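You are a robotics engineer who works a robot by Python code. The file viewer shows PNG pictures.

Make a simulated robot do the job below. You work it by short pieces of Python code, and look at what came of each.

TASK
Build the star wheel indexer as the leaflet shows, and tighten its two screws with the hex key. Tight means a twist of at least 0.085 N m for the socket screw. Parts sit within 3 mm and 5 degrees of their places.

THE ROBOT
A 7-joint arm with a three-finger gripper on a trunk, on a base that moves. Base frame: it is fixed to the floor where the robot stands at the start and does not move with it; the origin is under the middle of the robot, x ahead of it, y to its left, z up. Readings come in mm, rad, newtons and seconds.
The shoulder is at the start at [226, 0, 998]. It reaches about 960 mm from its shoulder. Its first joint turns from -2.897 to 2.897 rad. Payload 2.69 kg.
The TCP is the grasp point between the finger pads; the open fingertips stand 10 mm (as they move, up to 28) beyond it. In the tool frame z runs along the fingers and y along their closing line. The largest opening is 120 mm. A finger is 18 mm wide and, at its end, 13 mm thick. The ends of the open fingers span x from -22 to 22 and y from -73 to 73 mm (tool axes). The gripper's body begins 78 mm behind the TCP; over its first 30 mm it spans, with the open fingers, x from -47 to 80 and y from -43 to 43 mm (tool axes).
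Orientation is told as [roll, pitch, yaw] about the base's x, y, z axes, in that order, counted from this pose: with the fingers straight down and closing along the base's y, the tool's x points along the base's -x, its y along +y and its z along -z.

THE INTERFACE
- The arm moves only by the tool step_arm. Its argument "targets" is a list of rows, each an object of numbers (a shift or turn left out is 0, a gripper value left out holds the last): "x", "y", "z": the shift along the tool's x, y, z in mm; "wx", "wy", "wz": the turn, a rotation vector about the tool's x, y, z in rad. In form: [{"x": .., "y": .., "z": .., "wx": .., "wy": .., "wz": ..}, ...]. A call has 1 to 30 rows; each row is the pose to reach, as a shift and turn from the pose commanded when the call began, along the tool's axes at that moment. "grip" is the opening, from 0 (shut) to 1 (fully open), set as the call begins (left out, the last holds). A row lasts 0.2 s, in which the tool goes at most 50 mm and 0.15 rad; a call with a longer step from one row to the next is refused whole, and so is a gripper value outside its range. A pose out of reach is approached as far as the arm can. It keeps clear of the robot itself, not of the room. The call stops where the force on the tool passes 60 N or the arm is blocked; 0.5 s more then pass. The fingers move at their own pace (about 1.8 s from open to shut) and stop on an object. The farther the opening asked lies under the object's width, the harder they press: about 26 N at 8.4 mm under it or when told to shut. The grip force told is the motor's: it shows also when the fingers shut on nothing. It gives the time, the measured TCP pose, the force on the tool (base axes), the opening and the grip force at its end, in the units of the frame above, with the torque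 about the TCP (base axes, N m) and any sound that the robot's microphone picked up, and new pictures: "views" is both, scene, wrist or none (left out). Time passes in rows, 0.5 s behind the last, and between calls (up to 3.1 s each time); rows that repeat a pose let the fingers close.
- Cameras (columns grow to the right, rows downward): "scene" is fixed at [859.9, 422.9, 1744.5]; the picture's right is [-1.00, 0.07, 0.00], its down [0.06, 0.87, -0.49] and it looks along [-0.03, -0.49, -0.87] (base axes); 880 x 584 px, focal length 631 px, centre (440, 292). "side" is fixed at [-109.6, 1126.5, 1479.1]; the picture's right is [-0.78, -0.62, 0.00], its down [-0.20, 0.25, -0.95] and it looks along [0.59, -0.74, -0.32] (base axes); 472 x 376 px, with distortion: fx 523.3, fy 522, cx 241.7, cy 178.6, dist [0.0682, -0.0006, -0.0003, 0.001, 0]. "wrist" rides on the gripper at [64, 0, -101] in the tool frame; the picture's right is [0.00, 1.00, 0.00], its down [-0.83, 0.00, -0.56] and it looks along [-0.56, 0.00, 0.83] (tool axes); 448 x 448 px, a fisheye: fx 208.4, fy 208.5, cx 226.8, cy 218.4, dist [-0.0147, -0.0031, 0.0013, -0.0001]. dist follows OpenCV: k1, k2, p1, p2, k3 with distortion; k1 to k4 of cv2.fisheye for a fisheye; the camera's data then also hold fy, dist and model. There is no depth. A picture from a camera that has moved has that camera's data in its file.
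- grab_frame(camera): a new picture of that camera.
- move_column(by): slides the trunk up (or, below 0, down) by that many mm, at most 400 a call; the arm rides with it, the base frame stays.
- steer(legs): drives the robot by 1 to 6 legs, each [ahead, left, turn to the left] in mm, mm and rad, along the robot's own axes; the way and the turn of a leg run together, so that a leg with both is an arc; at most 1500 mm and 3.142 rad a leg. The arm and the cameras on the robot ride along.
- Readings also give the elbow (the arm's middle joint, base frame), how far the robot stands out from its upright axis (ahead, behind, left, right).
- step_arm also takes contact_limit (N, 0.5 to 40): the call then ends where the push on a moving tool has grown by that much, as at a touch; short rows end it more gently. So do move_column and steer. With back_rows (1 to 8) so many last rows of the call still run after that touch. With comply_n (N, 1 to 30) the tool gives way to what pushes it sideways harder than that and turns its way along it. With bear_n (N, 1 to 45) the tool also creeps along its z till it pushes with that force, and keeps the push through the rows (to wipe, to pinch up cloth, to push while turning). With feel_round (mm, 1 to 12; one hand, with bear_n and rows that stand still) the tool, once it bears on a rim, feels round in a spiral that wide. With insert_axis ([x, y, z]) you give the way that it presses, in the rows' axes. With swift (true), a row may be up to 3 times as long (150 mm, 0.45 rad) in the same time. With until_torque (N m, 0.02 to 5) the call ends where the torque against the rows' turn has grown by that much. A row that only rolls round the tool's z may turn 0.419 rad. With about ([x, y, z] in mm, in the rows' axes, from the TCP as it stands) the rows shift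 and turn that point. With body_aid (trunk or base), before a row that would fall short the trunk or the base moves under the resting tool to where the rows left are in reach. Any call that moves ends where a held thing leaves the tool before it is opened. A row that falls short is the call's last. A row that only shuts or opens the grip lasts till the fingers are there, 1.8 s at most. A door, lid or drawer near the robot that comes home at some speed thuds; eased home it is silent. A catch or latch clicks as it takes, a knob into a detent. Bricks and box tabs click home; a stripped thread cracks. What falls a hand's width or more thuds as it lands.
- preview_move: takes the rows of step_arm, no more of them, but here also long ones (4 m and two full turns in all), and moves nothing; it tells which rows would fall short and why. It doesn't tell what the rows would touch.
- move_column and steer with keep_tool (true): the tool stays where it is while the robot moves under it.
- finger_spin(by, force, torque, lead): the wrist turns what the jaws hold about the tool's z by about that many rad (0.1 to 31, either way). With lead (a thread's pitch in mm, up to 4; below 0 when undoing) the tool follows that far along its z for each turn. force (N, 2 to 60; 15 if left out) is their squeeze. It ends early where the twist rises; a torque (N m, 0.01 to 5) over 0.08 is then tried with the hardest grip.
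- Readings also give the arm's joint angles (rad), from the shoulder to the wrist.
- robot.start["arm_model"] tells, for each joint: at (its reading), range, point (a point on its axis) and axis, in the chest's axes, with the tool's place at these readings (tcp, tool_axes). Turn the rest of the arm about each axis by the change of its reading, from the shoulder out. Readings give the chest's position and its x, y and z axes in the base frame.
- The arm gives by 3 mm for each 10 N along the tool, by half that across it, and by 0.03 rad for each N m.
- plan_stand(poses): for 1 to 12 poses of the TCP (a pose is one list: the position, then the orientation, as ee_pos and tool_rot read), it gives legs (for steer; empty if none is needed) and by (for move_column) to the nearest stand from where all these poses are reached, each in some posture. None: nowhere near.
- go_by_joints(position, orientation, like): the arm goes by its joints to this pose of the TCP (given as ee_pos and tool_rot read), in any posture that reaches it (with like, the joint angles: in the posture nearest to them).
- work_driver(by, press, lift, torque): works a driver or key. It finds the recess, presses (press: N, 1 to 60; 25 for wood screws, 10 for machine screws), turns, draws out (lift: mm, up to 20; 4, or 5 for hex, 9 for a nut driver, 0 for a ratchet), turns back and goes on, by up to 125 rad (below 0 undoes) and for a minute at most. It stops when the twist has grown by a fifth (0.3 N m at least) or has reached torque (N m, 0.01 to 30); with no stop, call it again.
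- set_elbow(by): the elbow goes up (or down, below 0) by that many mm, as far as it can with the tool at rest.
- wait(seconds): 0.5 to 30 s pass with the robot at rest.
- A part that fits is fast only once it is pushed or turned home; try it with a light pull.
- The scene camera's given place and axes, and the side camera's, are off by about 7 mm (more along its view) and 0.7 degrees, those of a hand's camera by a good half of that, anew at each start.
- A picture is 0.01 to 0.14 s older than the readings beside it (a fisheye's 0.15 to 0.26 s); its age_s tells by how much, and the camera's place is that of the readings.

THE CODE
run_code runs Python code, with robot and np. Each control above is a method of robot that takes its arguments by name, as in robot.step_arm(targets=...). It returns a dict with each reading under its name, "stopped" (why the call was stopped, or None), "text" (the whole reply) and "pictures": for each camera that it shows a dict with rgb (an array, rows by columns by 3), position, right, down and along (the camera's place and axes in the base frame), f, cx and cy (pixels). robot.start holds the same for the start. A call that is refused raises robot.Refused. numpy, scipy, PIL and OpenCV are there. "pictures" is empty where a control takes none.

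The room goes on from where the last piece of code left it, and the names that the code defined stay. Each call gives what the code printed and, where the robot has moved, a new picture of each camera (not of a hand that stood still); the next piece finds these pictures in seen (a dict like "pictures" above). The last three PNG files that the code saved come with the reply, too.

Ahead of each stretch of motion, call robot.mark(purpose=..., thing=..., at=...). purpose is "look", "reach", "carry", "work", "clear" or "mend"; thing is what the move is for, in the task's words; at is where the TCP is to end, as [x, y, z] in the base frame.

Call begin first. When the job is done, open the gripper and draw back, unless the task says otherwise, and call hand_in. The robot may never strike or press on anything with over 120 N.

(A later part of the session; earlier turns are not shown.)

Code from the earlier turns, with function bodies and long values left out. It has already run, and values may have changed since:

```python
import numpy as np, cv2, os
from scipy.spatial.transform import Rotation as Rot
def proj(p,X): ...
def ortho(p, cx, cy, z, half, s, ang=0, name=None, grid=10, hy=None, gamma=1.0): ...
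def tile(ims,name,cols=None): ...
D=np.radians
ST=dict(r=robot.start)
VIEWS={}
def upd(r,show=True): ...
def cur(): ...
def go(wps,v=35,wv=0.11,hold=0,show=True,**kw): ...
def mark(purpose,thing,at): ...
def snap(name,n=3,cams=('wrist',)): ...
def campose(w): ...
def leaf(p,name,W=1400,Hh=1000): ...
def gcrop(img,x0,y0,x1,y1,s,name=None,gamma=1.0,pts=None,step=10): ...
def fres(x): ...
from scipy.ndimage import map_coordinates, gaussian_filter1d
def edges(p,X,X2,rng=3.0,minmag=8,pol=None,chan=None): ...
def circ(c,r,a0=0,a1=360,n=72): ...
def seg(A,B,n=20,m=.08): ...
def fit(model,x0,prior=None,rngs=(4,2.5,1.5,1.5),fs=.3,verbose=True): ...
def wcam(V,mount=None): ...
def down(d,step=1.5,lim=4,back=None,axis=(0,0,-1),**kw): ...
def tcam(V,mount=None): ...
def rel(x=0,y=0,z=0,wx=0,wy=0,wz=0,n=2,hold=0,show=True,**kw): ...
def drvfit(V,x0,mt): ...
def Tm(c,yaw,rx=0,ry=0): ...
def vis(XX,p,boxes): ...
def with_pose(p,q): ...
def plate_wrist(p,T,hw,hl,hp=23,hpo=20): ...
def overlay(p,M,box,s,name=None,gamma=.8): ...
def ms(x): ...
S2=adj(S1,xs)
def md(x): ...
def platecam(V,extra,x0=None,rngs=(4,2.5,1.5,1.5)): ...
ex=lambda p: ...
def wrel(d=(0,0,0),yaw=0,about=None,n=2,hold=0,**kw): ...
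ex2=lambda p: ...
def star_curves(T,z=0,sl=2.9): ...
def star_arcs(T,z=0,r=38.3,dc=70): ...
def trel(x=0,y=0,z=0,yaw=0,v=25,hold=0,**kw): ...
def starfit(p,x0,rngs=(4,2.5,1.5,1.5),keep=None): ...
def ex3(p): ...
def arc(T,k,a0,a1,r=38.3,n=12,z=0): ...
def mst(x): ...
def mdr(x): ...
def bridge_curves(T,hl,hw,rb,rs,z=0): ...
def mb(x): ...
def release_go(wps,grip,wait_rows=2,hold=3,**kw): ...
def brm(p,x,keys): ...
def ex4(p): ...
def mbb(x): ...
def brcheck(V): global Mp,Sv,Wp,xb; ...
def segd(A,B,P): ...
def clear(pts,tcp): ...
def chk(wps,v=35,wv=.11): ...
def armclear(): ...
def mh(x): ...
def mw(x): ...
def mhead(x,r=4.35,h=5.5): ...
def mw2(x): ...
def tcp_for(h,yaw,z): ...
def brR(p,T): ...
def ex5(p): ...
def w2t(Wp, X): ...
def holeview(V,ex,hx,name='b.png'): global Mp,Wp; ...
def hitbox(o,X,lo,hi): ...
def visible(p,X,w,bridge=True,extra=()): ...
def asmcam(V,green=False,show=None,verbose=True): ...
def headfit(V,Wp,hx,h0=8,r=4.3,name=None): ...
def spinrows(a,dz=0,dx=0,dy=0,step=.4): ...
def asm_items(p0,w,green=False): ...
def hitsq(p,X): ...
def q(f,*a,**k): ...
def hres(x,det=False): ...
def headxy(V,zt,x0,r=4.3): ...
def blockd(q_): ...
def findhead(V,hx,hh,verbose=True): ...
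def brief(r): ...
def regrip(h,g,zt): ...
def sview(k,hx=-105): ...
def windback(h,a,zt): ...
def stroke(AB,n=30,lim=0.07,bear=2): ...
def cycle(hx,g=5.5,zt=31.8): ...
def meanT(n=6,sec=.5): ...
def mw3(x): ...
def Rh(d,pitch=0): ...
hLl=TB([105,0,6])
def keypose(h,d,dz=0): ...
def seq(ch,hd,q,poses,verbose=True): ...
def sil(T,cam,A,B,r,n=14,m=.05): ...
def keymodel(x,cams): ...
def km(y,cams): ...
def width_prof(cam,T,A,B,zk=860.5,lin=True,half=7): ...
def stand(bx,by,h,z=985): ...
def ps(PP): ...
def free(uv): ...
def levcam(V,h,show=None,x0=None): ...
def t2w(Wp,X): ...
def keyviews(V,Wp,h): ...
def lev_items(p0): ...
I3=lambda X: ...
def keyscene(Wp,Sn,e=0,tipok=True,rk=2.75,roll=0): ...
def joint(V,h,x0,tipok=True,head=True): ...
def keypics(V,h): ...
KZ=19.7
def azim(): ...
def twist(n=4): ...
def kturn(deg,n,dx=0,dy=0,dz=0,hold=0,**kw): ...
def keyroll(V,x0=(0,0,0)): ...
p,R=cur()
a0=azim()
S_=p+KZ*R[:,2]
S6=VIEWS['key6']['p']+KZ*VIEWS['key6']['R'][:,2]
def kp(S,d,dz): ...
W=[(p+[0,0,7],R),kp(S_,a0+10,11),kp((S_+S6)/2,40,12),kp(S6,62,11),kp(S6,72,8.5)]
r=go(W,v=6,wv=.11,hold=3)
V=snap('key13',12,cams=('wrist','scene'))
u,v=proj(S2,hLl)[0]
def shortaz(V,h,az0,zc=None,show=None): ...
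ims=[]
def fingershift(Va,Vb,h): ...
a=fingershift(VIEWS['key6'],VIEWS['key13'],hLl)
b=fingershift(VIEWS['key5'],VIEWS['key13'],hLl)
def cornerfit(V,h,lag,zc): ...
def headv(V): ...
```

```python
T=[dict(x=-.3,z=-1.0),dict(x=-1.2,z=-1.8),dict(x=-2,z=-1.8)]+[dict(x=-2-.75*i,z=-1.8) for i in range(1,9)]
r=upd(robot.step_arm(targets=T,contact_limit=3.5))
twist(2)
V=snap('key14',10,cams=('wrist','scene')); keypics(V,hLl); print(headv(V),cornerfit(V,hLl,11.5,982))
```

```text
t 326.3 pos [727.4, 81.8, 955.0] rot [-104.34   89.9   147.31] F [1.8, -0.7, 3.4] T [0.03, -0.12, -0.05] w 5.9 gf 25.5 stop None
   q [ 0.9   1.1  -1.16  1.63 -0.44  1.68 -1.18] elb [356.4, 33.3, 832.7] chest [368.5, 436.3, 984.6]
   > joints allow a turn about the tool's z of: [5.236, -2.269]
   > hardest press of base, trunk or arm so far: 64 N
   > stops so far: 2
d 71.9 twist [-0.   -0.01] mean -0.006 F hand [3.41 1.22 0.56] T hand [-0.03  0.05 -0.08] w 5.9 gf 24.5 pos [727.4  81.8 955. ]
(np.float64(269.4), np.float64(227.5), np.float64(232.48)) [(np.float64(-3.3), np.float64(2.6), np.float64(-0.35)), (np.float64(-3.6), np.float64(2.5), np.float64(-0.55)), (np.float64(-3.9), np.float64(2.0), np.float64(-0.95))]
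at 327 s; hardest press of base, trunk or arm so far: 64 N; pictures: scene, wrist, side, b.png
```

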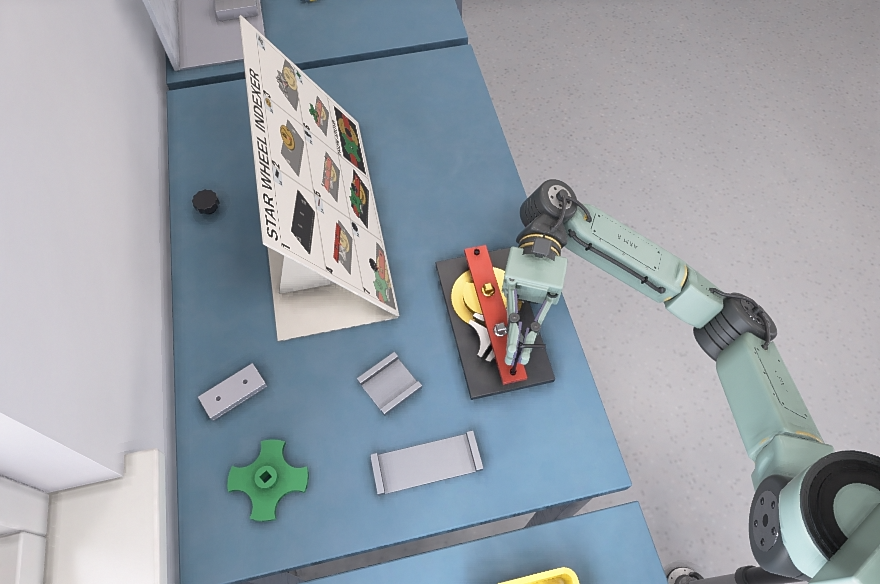

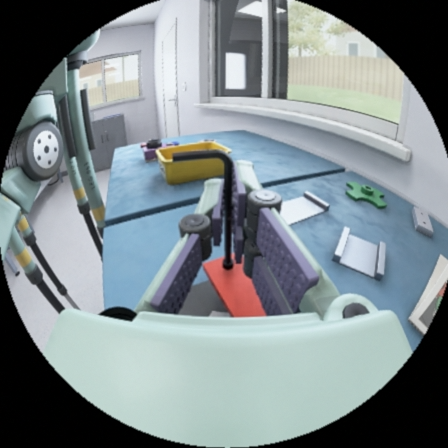

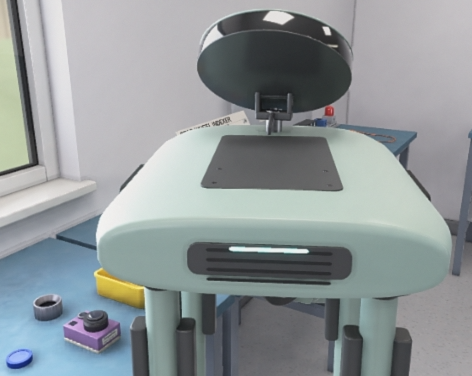

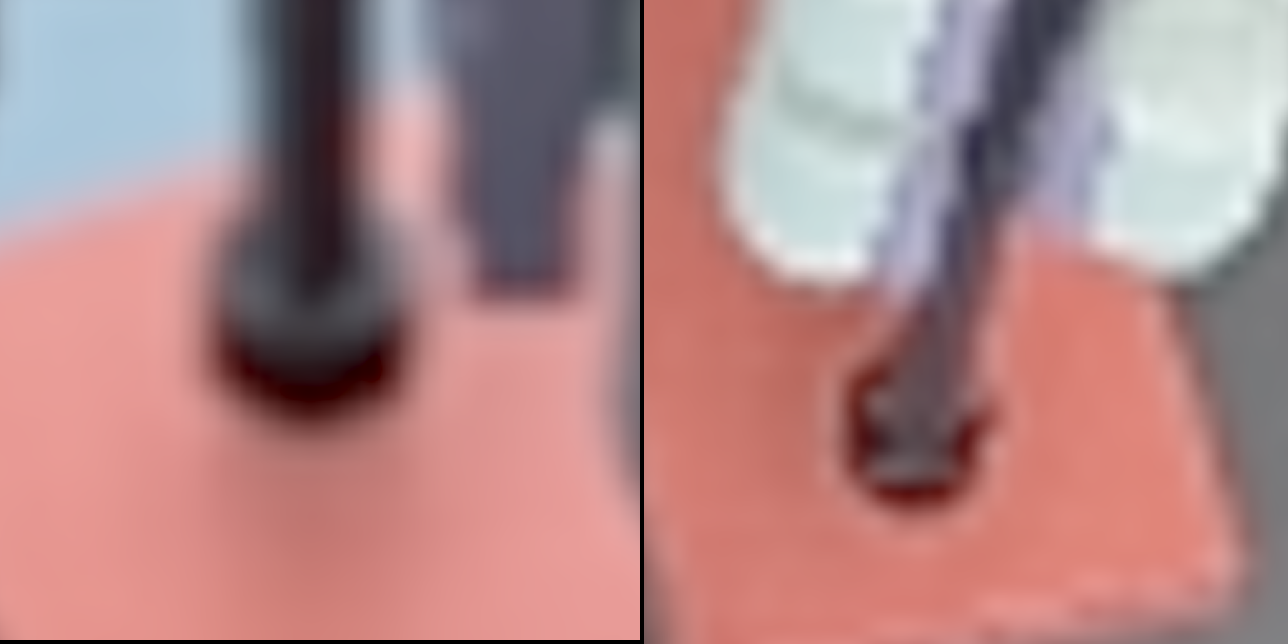

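```python
r=kturn(27,18,dx=.3,until_torque=.15,contact_limit=8)
twist(3)
V=snap('key15',8,cams=('wrist','scene')); keypics(V,hLl); print(headv(V),keyroll(V,(-.5,0,0)))
u,v=proj(S2,[hLl[0],hLl[1],982])[0]
tile([gcrop(V['wrist']['rgb'],165,140,275,280,5,None,.7),gcrop(V['scene']['rgb'],u-20,v-35,u+40,v+25,11,None,.8)],'a.png')
```

```text
t 331.2 d 44.8 pos [719.3  86.4 956.4] F hand [3.7 2.5 2.8] twist 0.039 q [ 1.23  0.98 -1.23  1.99 -0.64  1.26 -1.04] [] None
d 44.9 twist [ 0.05 -0.03 -0.02] mean 0.002 F hand [3.83 2.98 2.45] T hand [-0.06  0.17 -0.17] w 5.6 gf 24.4 pos [719.3  86.3 956.4]
(np.float64(269.8), np.float64(227.83), np.float64(227.88)) [-27.5   -0.75  -0.27]
at 333 s; hardest press of base, trunk or arm so far: 64 N; pictures: scene, wrist, side, b.png, a.png
```

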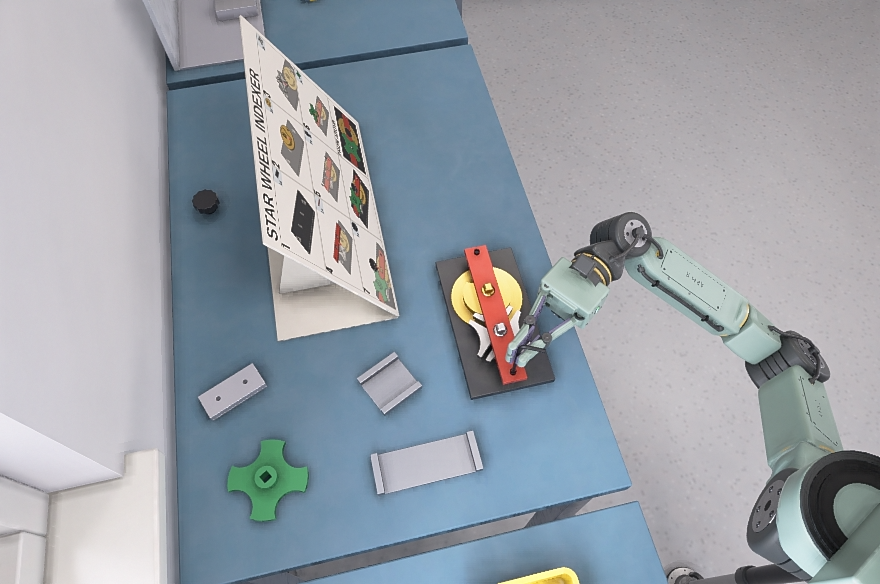

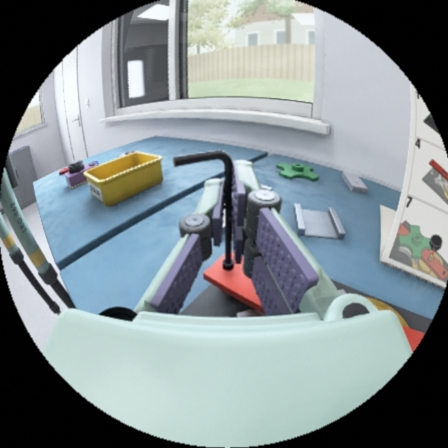

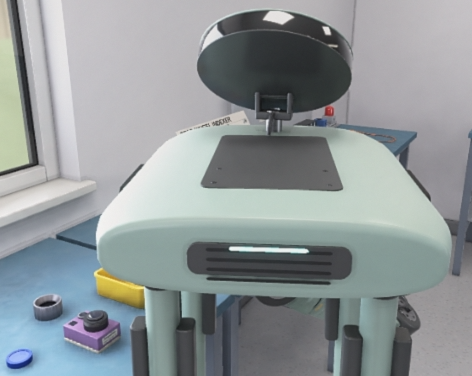

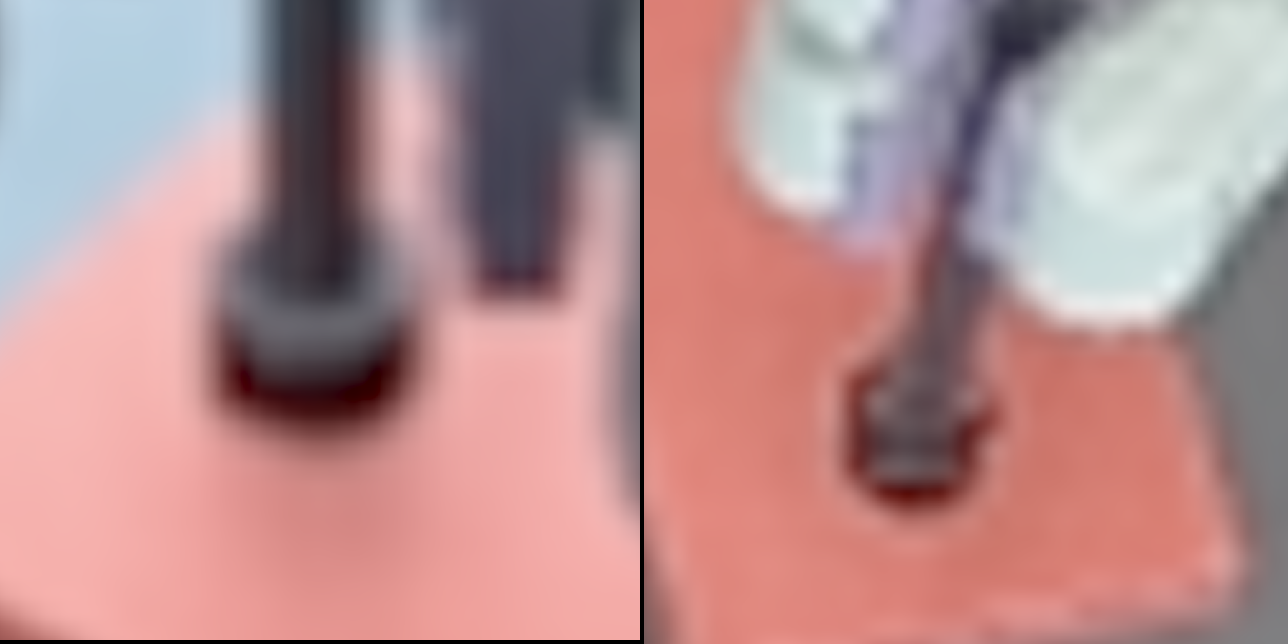

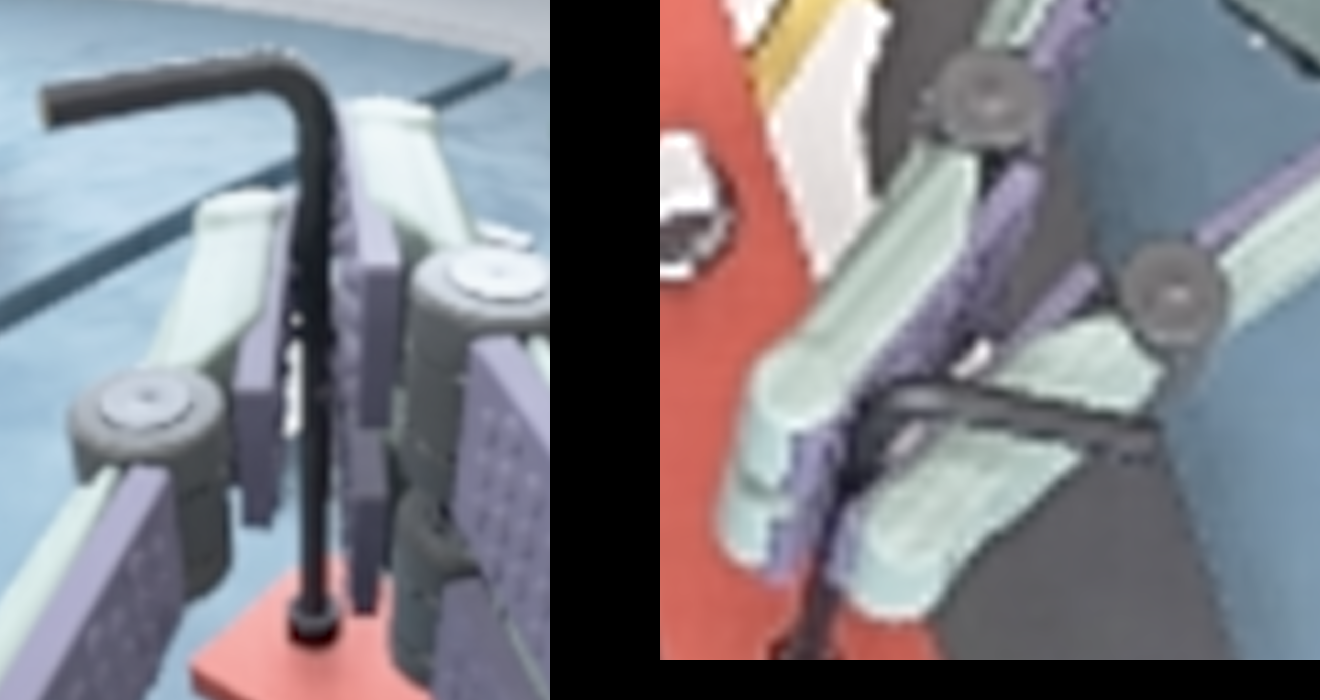

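```python
T=[dict(wx=float(-D(7)*(i+1)/10),z=float(.5*min(1,(i+1)/3)),y=float(.6*min(1,(i+1)/3))) for i in range(10)]
r=upd(robot.step_arm(targets=T,about=[0,0,KZ],until_torque=.18))
twist(5)
V=snap('key16',8,cams=('wrist','scene')); print(headv(V),keyroll(V,(-.55,-.5,0)))
tile([gcrop(V['wrist']['rgb'],165,140,275,280,5,None,.7),gcrop(V['scene']['rgb'],u-20,v-35,u+40,v+25,11,None,.8)],'a.png')
```

```text
t 335.0 pos [718.2, 89.3, 955.8] rot [-130.69   89.78   87.32] F [0.0, -0.2, 2.9] T [0.0, -0.1, -0.02] w 5.0 gf 24.7 stop None
   q [ 1.31  0.96 -1.25  2.08 -0.7   1.15 -0.99] elb [254.6, 106.5, 786.9] chest [368.4, 436.3, 984.7]
   > joints allow a turn about the tool's z of: [4.538, -2.269]
   > hardest press of base, trunk or arm so far: 64 N
   > stops so far: 2
d 38.0 twist [ 0.04  0.03  0.03  0.04 -0.01] mean 0.024 F hand [ 3.02  0.78 -0.38] T hand [ 0.01  0.04 -0.05] w 5.0 gf 25.1 pos [718.2  89.3 955.8]
(np.float64(269.85), np.float64(227.53), np.float64(227.6)) [-29.14  -0.87  -0.31]
at 338 s; hardest press of base, trunk or arm so far: 64 N; pictures: scene, wrist, side, a.png
```

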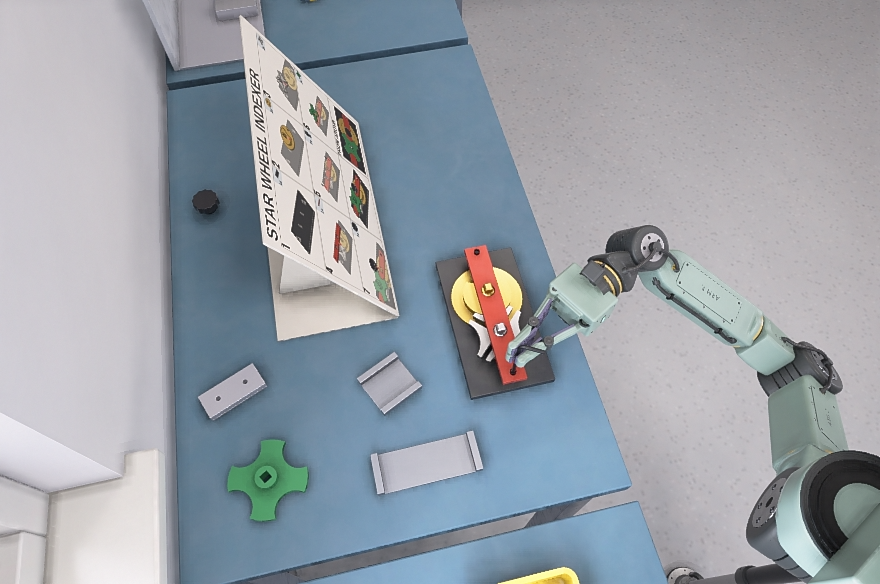

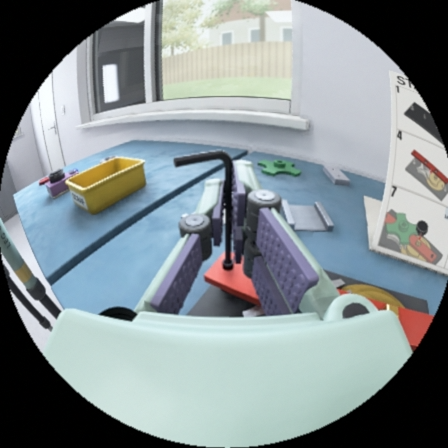

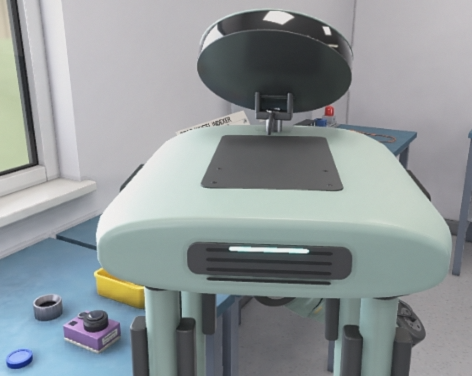

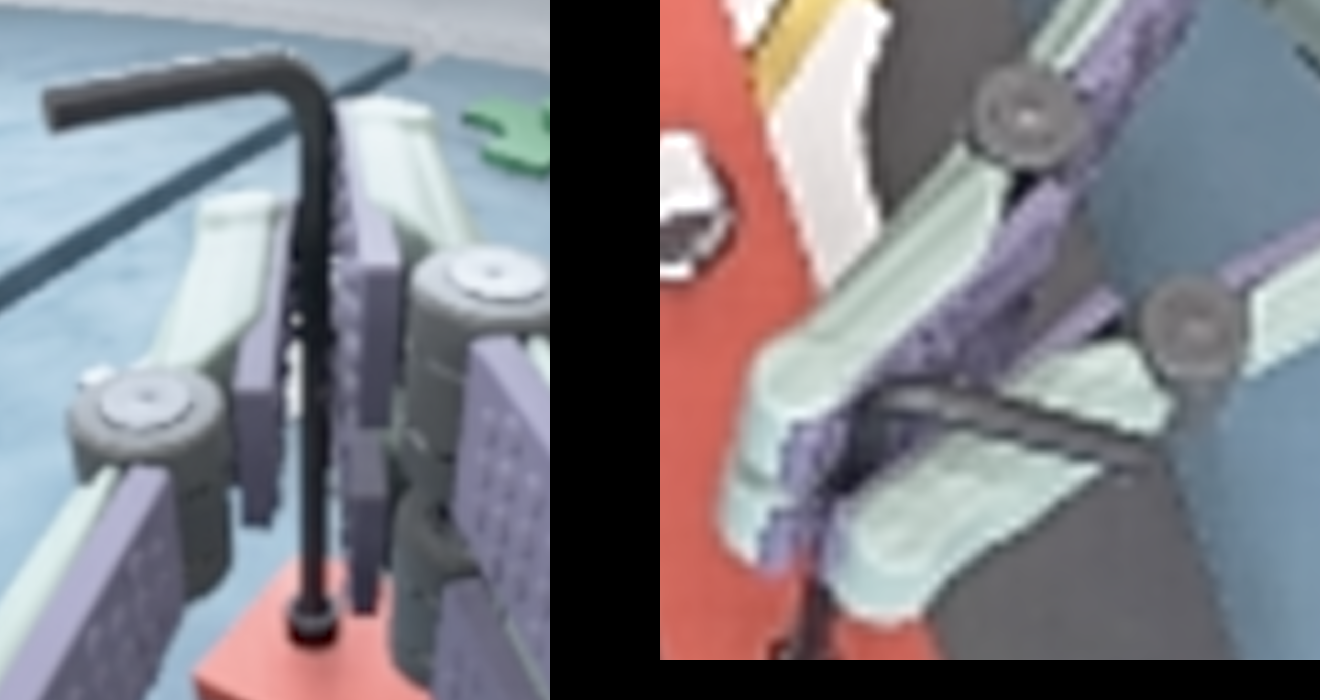

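```python
r=kturn(12,14,until_torque=.15,contact_limit=8)
twist(5)
V=snap('key17',8,cams=('wrist','scene')); print(headv(V),keyroll(V,(-.55,-.8,0)))
tile([gcrop(V['wrist']['rgb'],165,140,275,280,5,None,.7),gcrop(V['scene']['rgb'],u-20,v-35,u+40,v+25,11,None,.8)],'a.png')
```

```text
t 340.6 d 26.1 pos [716.6  92.1 955.9] F hand [3.4 2.1 2.3] twist 0.052 q [ 1.46  0.94 -1.32  2.25 -0.85  0.96 -0.88] [] None
d 26.2 twist [0.07 0.03 0.06 0.02 0.05] mean 0.048 F hand [3.4  2.76 2.76] T hand [-0.01  0.26 -0.13] w 5.4 gf 24.7 pos [716.5  92.1 955.9]
(np.float64(270.0), np.float64(227.78), np.float64(227.88)) [-33.29  -1.13  -0.4 ]
at 343 s; hardest press of base, trunk or arm so far: 64 N; pictures: scene, wrist, side, a.png
```

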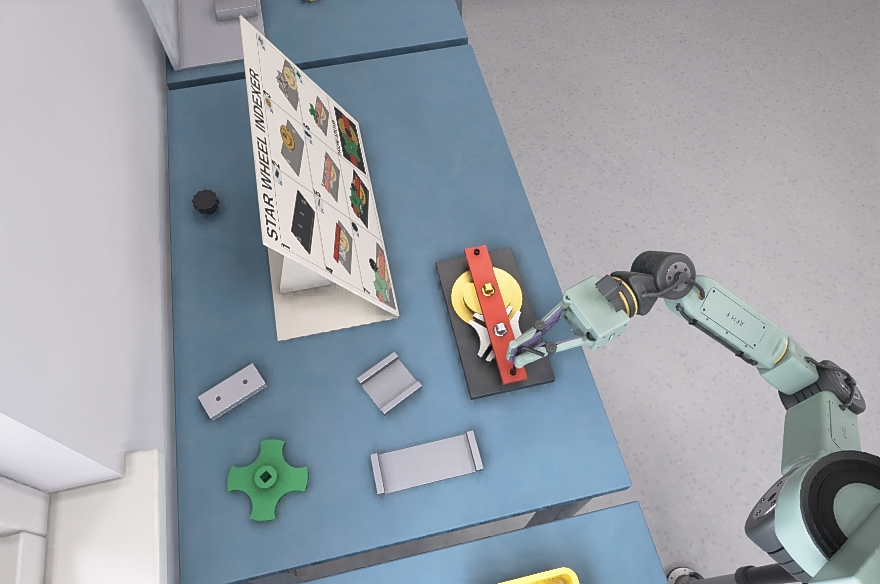

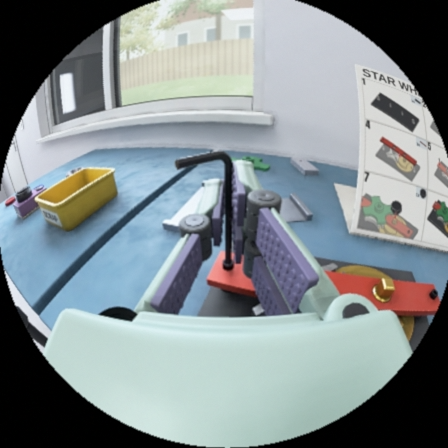

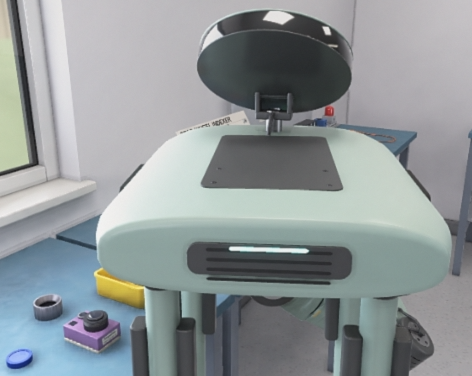

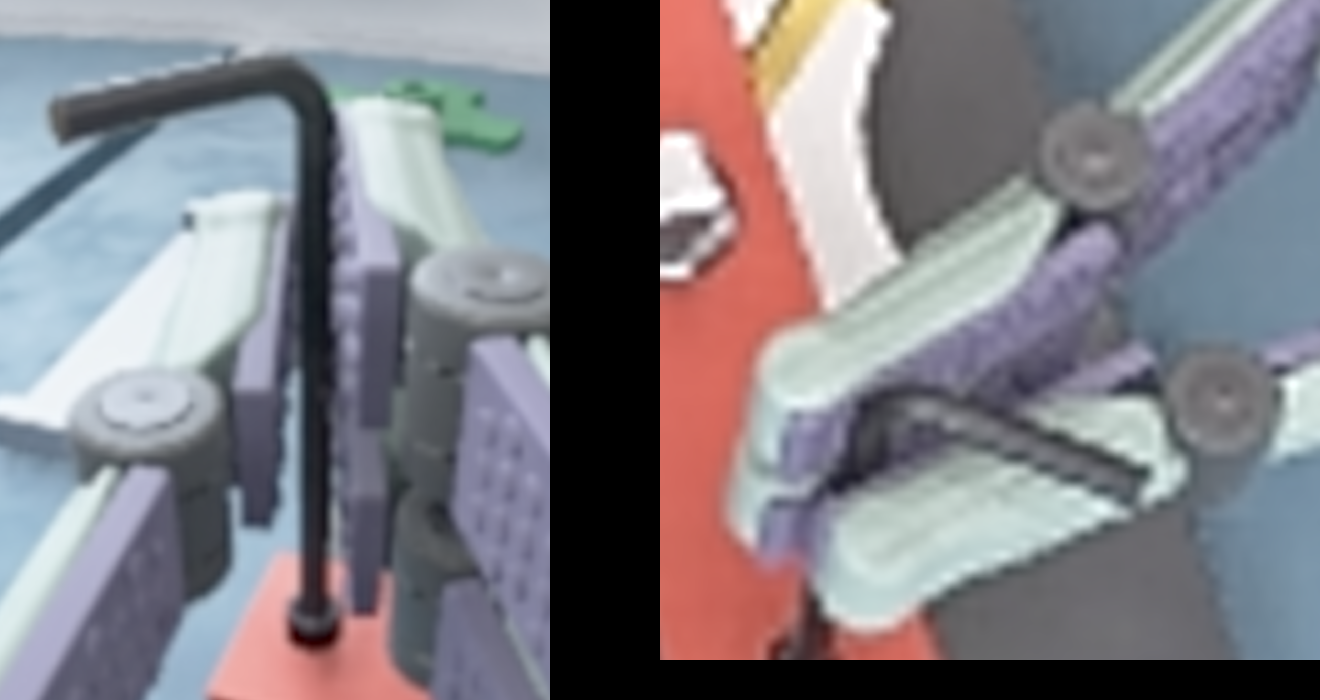

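```python
def kstep(deg,F,n=6,fx=1.5,g=.2,nw=5):
    dx=float(np.clip((F[0]-fx)*.15,-.5,.5)); dy=float(np.clip(F[1]*g,-.8,.8)); dz=float(np.clip(F[2]*g,-.8,.8))
    T=[dict(wx=float(-D(deg)*(i+1)/n),x=dx*min(1,(i+1)/2),y=dy*min(1,(i+1)/2),z=dz*min(1,(i+1)/2)) for i in range(n)]
    r=robot.step_arm(targets=T,about=[0,0,KZ]); ST['r']=r
    if r['stopped']: print(r['stopped'])
    t,F=twist(nw); V=snap('tmp',6); print('     roll',keyroll(V,(kstep.roll,-.8,0)),'headv',[float(a) for a in headv(V)],'q4',r['joint angles'][3]); return t,F
kstep.roll=-.58
t_,F_=kstep(3,np.array([3.4,2.76,2.76]))
t_,F_=kstep(3,F_)
```

```text
d 22.8 twist [0.01 0.02 0.05 0.04 0.07] mean 0.037 F hand [3.24 2.37 1.23] T hand [-0.01  0.12 -0.16] w 5.4 gf 23.9 pos [716.8  93.7 955.7]
     roll [-33.94  -1.17  -0.35] headv [270.05, 227.75, 227.88] q4 2.293
d 20.2 twist [0.05 0.04 0.04 0.05 0.05] mean 0.045 F hand [3.68 0.97 1.21] T hand [ 0.03  0.16 -0.09] w 5.4 gf 24.5 pos [716.5  94.2 955.7]
     roll [-34.55  -1.17  -0.33] headv [270.05, 227.58, 227.85] q4 2.328
at 351 s; hardest press of base, trunk or arm so far: 64 N; pictures: scene, wrist, side
```

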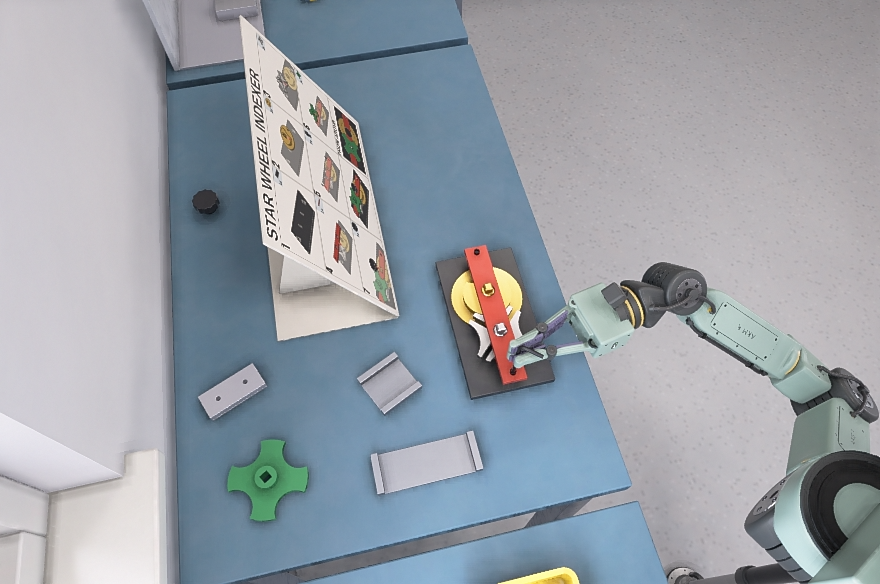

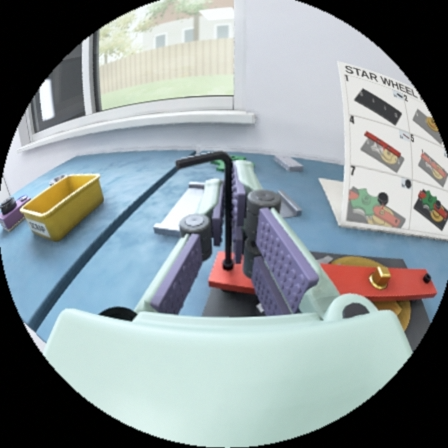

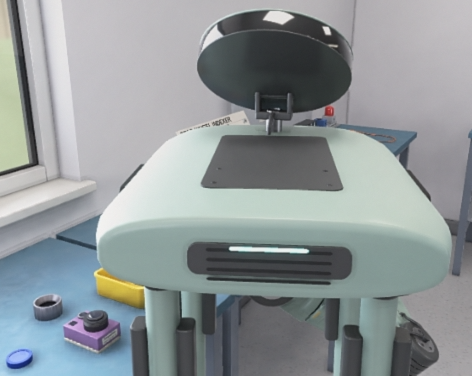

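```python
F_=F_+[0,1.2,1.2]
t_,F_=kstep(7,F_,n=8)
if t_<.14: t_,F_=kstep(7,F_+[0,.8,.8],n=8)
V=snap('key18',8,cams=('wrist','scene'))
tile([gcrop(V['wrist']['rgb'],165,140,275,280,5,None,.7),gcrop(V['scene']['rgb'],u-20,v-35,u+40,v+25,11,None,.8)],'a.png')
```

```text
d 13.0 twist [0.03 0.   0.02 0.03 0.04] mean 0.025 F hand [ 3.2  -0.07 -0.13] T hand [ 0.03  0.07 -0.01] w 5.4 gf 25.1 pos [715.8  95.1 956.1]
     roll [-39.28  -1.32  -0.25] headv [270.35, 227.38, 227.8] q4 2.428
d 5.9 twist [0.03 0.05 0.03 0.04 0.03] mean 0.035 F hand [0.41 1.25 1.05] T hand [ 0.01  0.06 -0.09] w 5.4 gf 25.1 pos [716.3  97.6 954.9]
     roll [-11.75  -2.57   1.04] headv [270.85, 227.5, 227.8] q4 2.52
at 360 s; hardest press of base, trunk or arm so far: 64 N; pictures: scene, wrist, side, a.png
```

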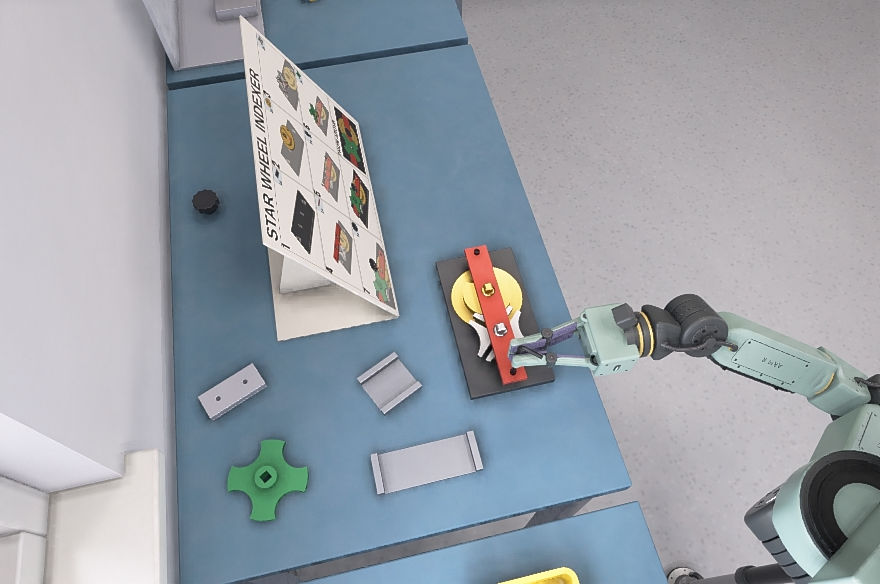

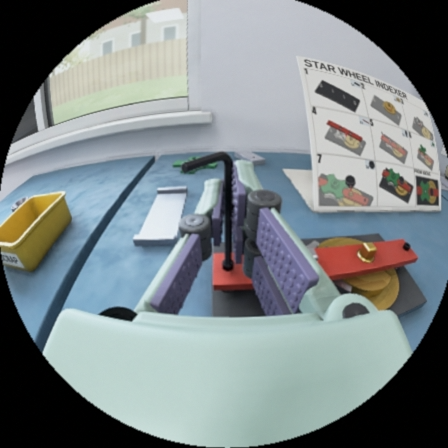

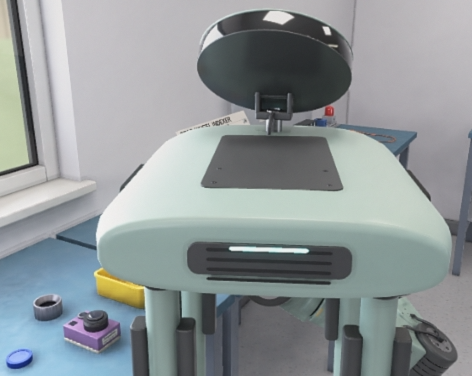

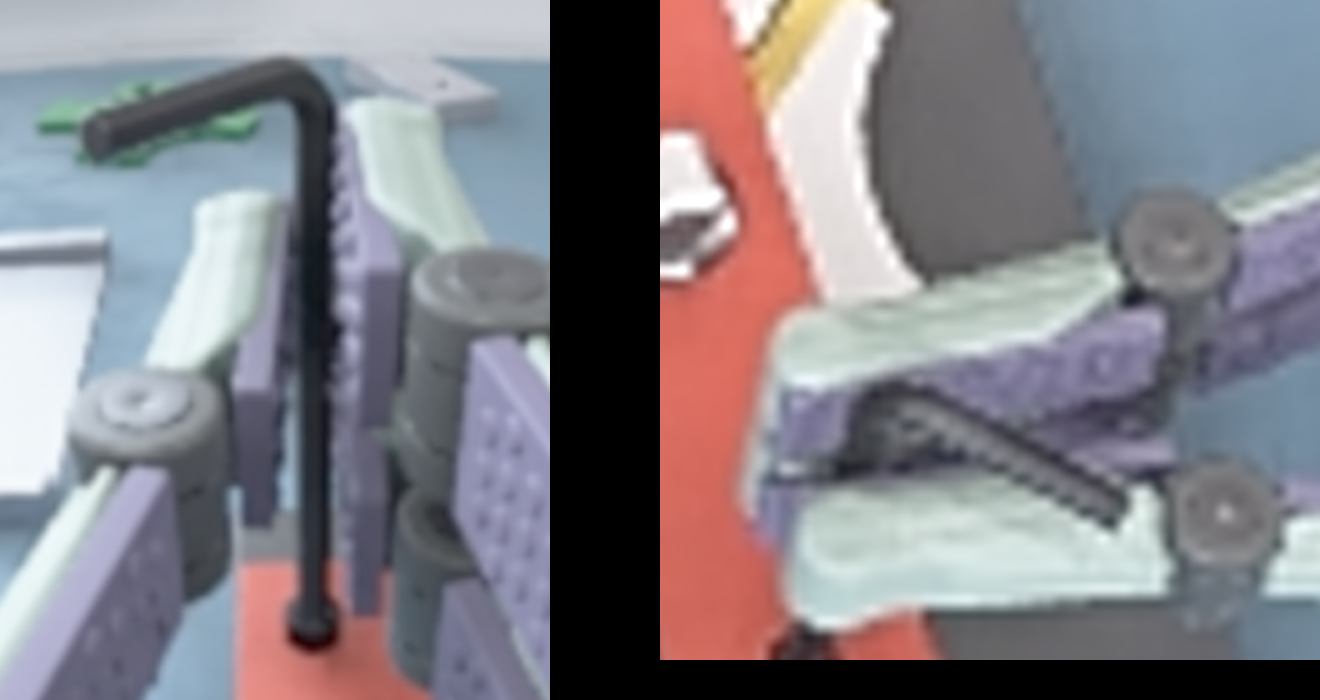

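```python
def keypts(z0,x0,al,roll):
    """in-hand model (nominal hand frame): long arm through (2.2,0.7,z0), corner x0 along it, pivot al, roll"""
    u=np.array([np.cos(al),0,-np.sin(al)]); f=np.array([np.sin(al),0,np.cos(al)]); G=np.array([2.2,.7,z0]); B=G+x0*u; A=B-93*u
    w=-np.cos(roll)*np.array([0,1.,0])+np.sin(roll)*f
    return A,B,B+33.7*w,u,w
def keyline(z0,x0,al,roll):
    A,B,C,u,w=keypts(z0,x0,al,roll); t=np.linspace(0,1,14)[:,None]; a=np.linspace(0,np.pi/2,6)[:,None]; c=B-8*u+8*w
    return np.vstack([A+t*(B-8*u-A),c-8*w*np.cos(a)+8*u*np.sin(a),B+8*w+t[::2]*(C-B-8*w),C])
def handfit(V,h,x0,show='a.png',inserted=True):
    p=tcam(V); Sn=dict(S2); Sn['rgb']=V['scene']['rgb']; R=V['R']@Rot.from_rotvec([.007,.009,.003]).as_matrix()
    def m(x):
        A,B,C,u,w=keypts(*x[:4]); W=lambda X:h-[0,0,3]+x[4:7]+R@(X-A)
        M=[(p,XX,{}) for XX in sil(I3,p,B+9*w,C-1.5*w,2.45,14)]+[(Sn,XX,{}) for XX in sil(I3,Sn,W(B+10*w),W(C-1.5*w),2.7,14)]
        v=p['position']-C; n=np.cross(w,v); n/=np.linalg.norm(n); k=np.cross(n,w); k*=np.sign(k@v)*-1
        M.append((p,seg(C+2.3*k-n,C+2.3*k+n,4),{}))
        return M
    xp=np.r_[x0,0,0,0]
    x=fit(m,xp,prior=lambda x:(x-xp)/([3,.7,.05,.2]+([.3,.3,.5] if inserted else [5,5,5])),rngs=(3,2,1.5,1.2))
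    A,B,C,u,w=keypts(*x[:4]); K=keyline(*x[:4]); uu,vv=proj(S2,[h[0],h[1],975])[0]
    tile([gcrop(V['wrist']['rgb'],165,140,275,280,5,None,.7,pts=[(proj(p,K),(255,0,255))]),gcrop(Sn['rgb'],uu-20,vv-35,uu+40,vv+25,11,None,.8,pts=[(proj(S2,h-[0,0,3]+x[4:7]+(K-A)@R.T),(255,0,255))])],show)
    print('z0 %.1f x0 %.1f pivot %.1f roll %.1f'%(x[0],x[1],np.degrees(x[2]),np.degrees(x[3])),'tip',A,'tip px',proj(p,A)[0],'off',x[4:7],'sd',fit.sd[:4].round(2)); return x
x=handfit(VIEWS['key14'],hLl,[21,29,0,-.2],'b.png')
x=handfit(VIEWS['key16'],hLl,[20,29,0,-.52],'c.png')
x=handfit(VIEWS['key18'],hLl,[18,29,0,-.82],'a.png')
```

```text
n 53 rms px 0.18754769808947888
z0 21.8 x0 28.6 pivot -0.7 roll -12.9 tip [-62.24   0.7   21.03] tip px [227.08 263.57] off [-0.   -0.05  0.05] sd [0.37 0.11 0.01 0.01]
n 59 rms px 0.1628730689657123
z0 21.6 x0 28.3 pivot -1.0 roll -31.3 tip [-62.53   0.7   20.41] tip px [227.08 264.34] off [ 0.01  0.02 -0.02] sd [0.59 0.18 0.01 0.01]
n 54 rms px 0.1975722045664012
z0 22.4 x0 28.0 pivot -0.3 roll -47.7 tip [-62.81   0.7   22.06] tip px [227.07 263.16] off [ 0.03  0.05 -0.06] sd [0.92 0.26 0.01 0.01]
at 360 s; hardest press of base, trunk or arm so far: 64 N; pictures: b.png, c.png, a.png
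```

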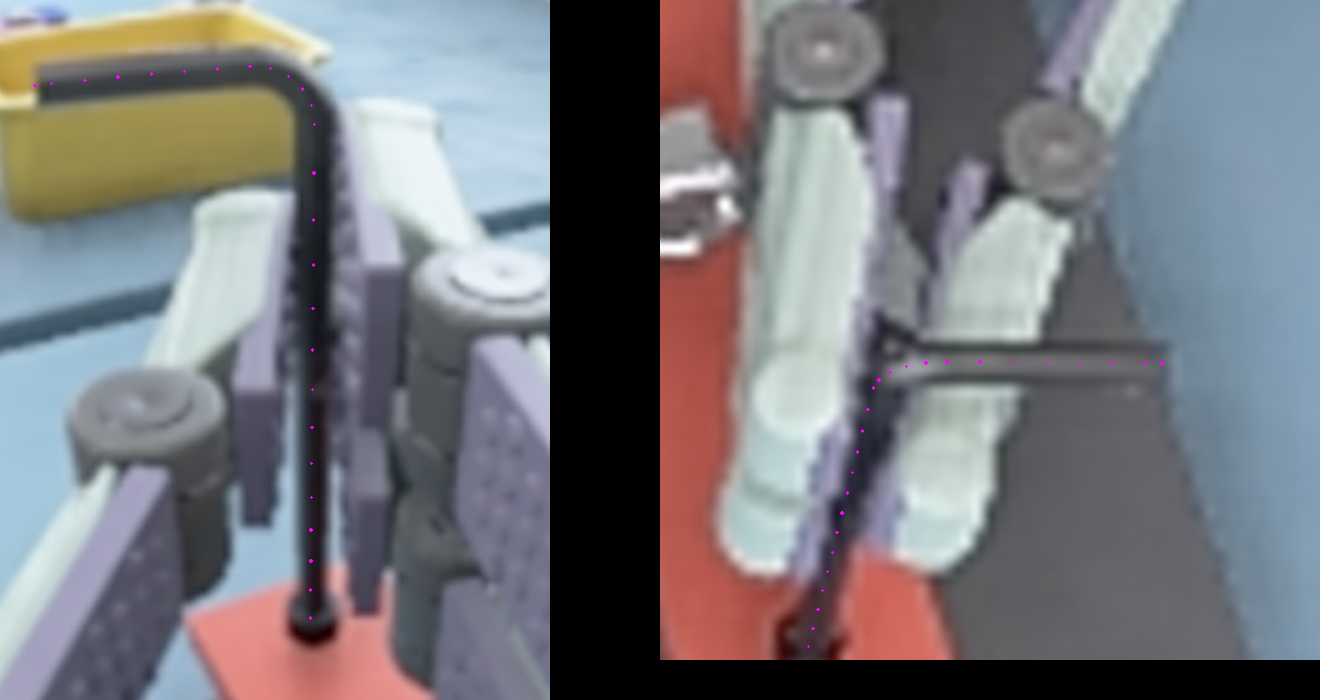

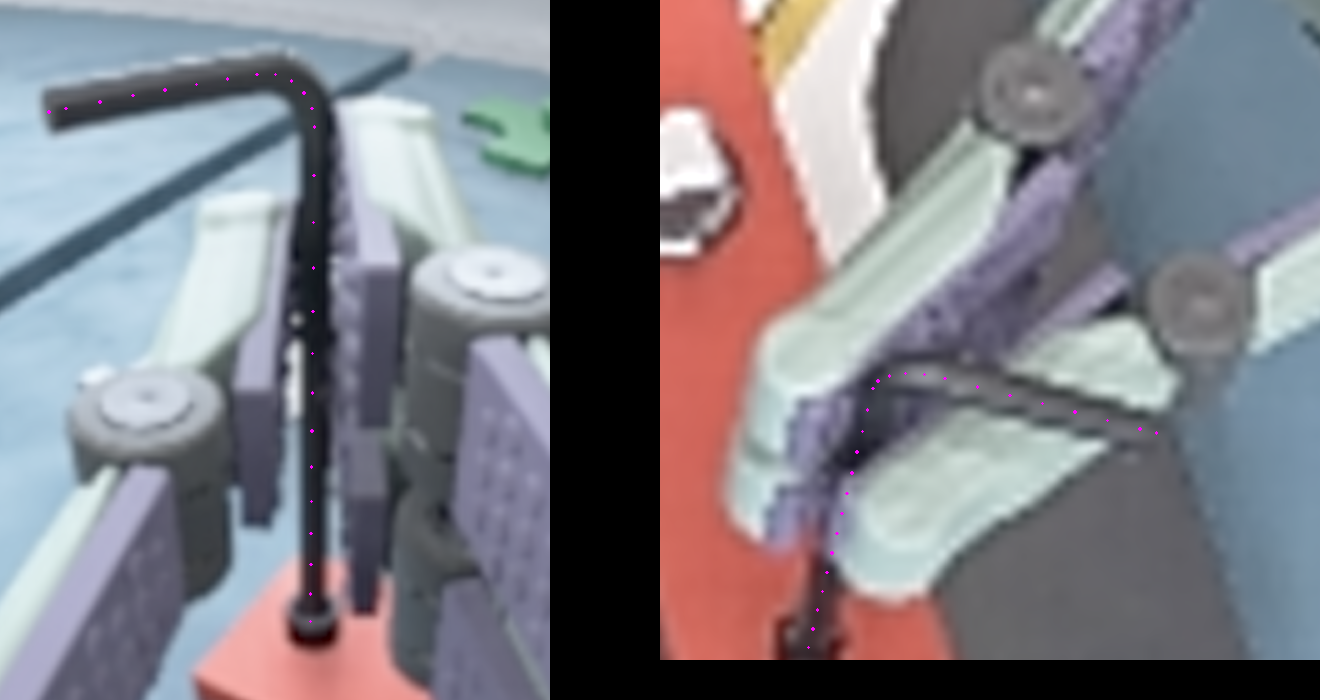

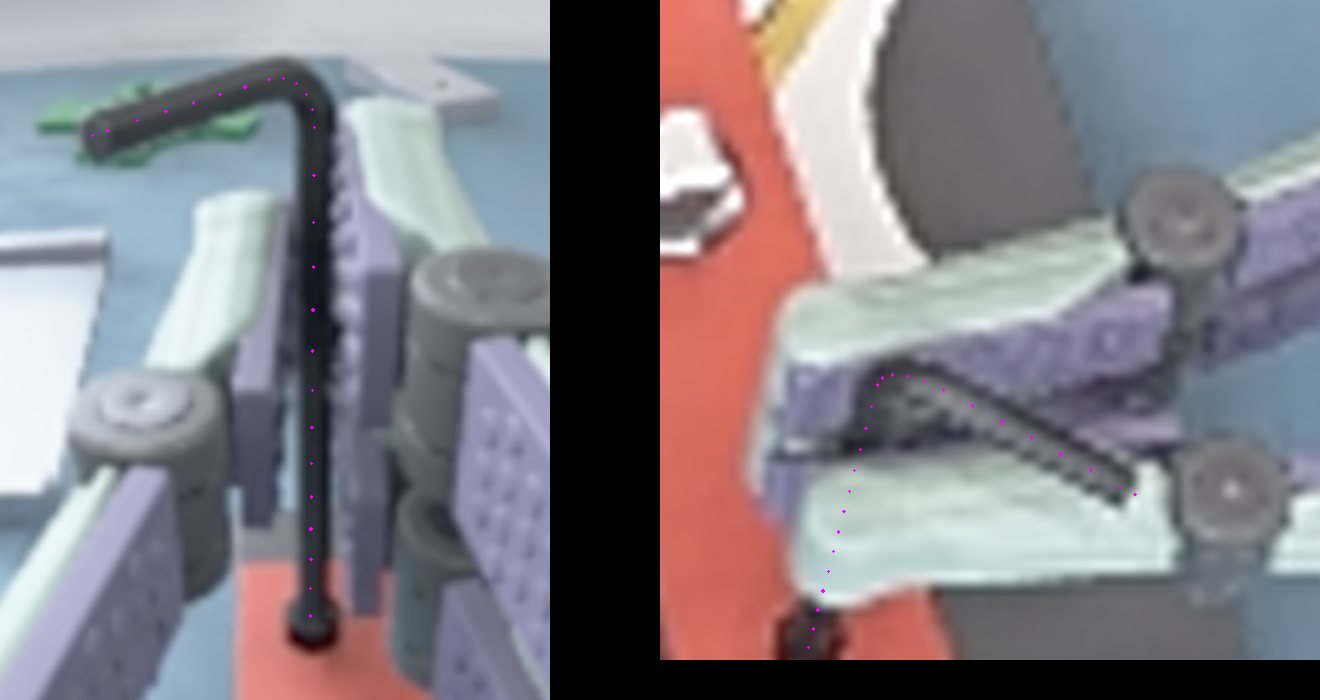

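```python
p,R=cur(); a0=azim(); S_=p+KZ*R[:,2]; S7=np.array([732.8,101.2,955.7]); print(S_)
mark('mend','left screw',kp(S7,73,8)[0])
W=[(p+[0,0,7],R),kp(S_,a0+10,11.5),kp((S_+S7)/2,40,12),kp(S7,62,11),kp(S7,73,9)]
r=go(W,v=6,wv=.11,hold=3)
V=snap('key19',12,cams=('wrist','scene')); print(headv(V))
x=handfit(V,hLl+[0,0,8],[21.5,28,0,-.83],'a.png',inserted=False)
tile([gcrop(VIEWS[k]['wrist']['rgb'],212,252,244,284,20,None,.6) for k in('key13','key19')],'c.png')
tile(fingershift(VIEWS['key14'],V,hLl),'b.png')
```

```text
[735.89  99.63 954.81]
t 363.5 pos [726.4, 84.4, 964.9] rot [ 87.78  89.95 -19.31] F [-0.6, 0.5, 0.3] T [-0.01, -0.03, 0.03] w 6.0 gf 25.1 stop None
   q [ 0.88  1.11 -1.13  1.62 -0.43  1.7  -1.16] elb [368.4, 30.6, 839.3] chest [369.7, 436.3, 983.5]
   > mean force: [-0.44, 0.18, -0.3]
   > joints allow a turn about the tool's z of: [5.236, -2.269]
   > hardest press of base, trunk or arm so far: 64 N
   > stops so far: 2
(np.float64(278.95), np.float64(227.5), np.float64(227.7))
n 57 rms px 0.19750158860727593
z0 19.8 x0 28.8 pivot -0.7 roll -49.6 tip [-61.99   0.7   19.03] tip px [227.08 265.08] off [ 0.11 -0.17 -0.72] sd [0.95 0.32 0.01 0.01]
at 364 s; hardest press of base, trunk or arm so far: 64 N; pictures: scene, wrist, side, a.png, c.png, b.png
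```

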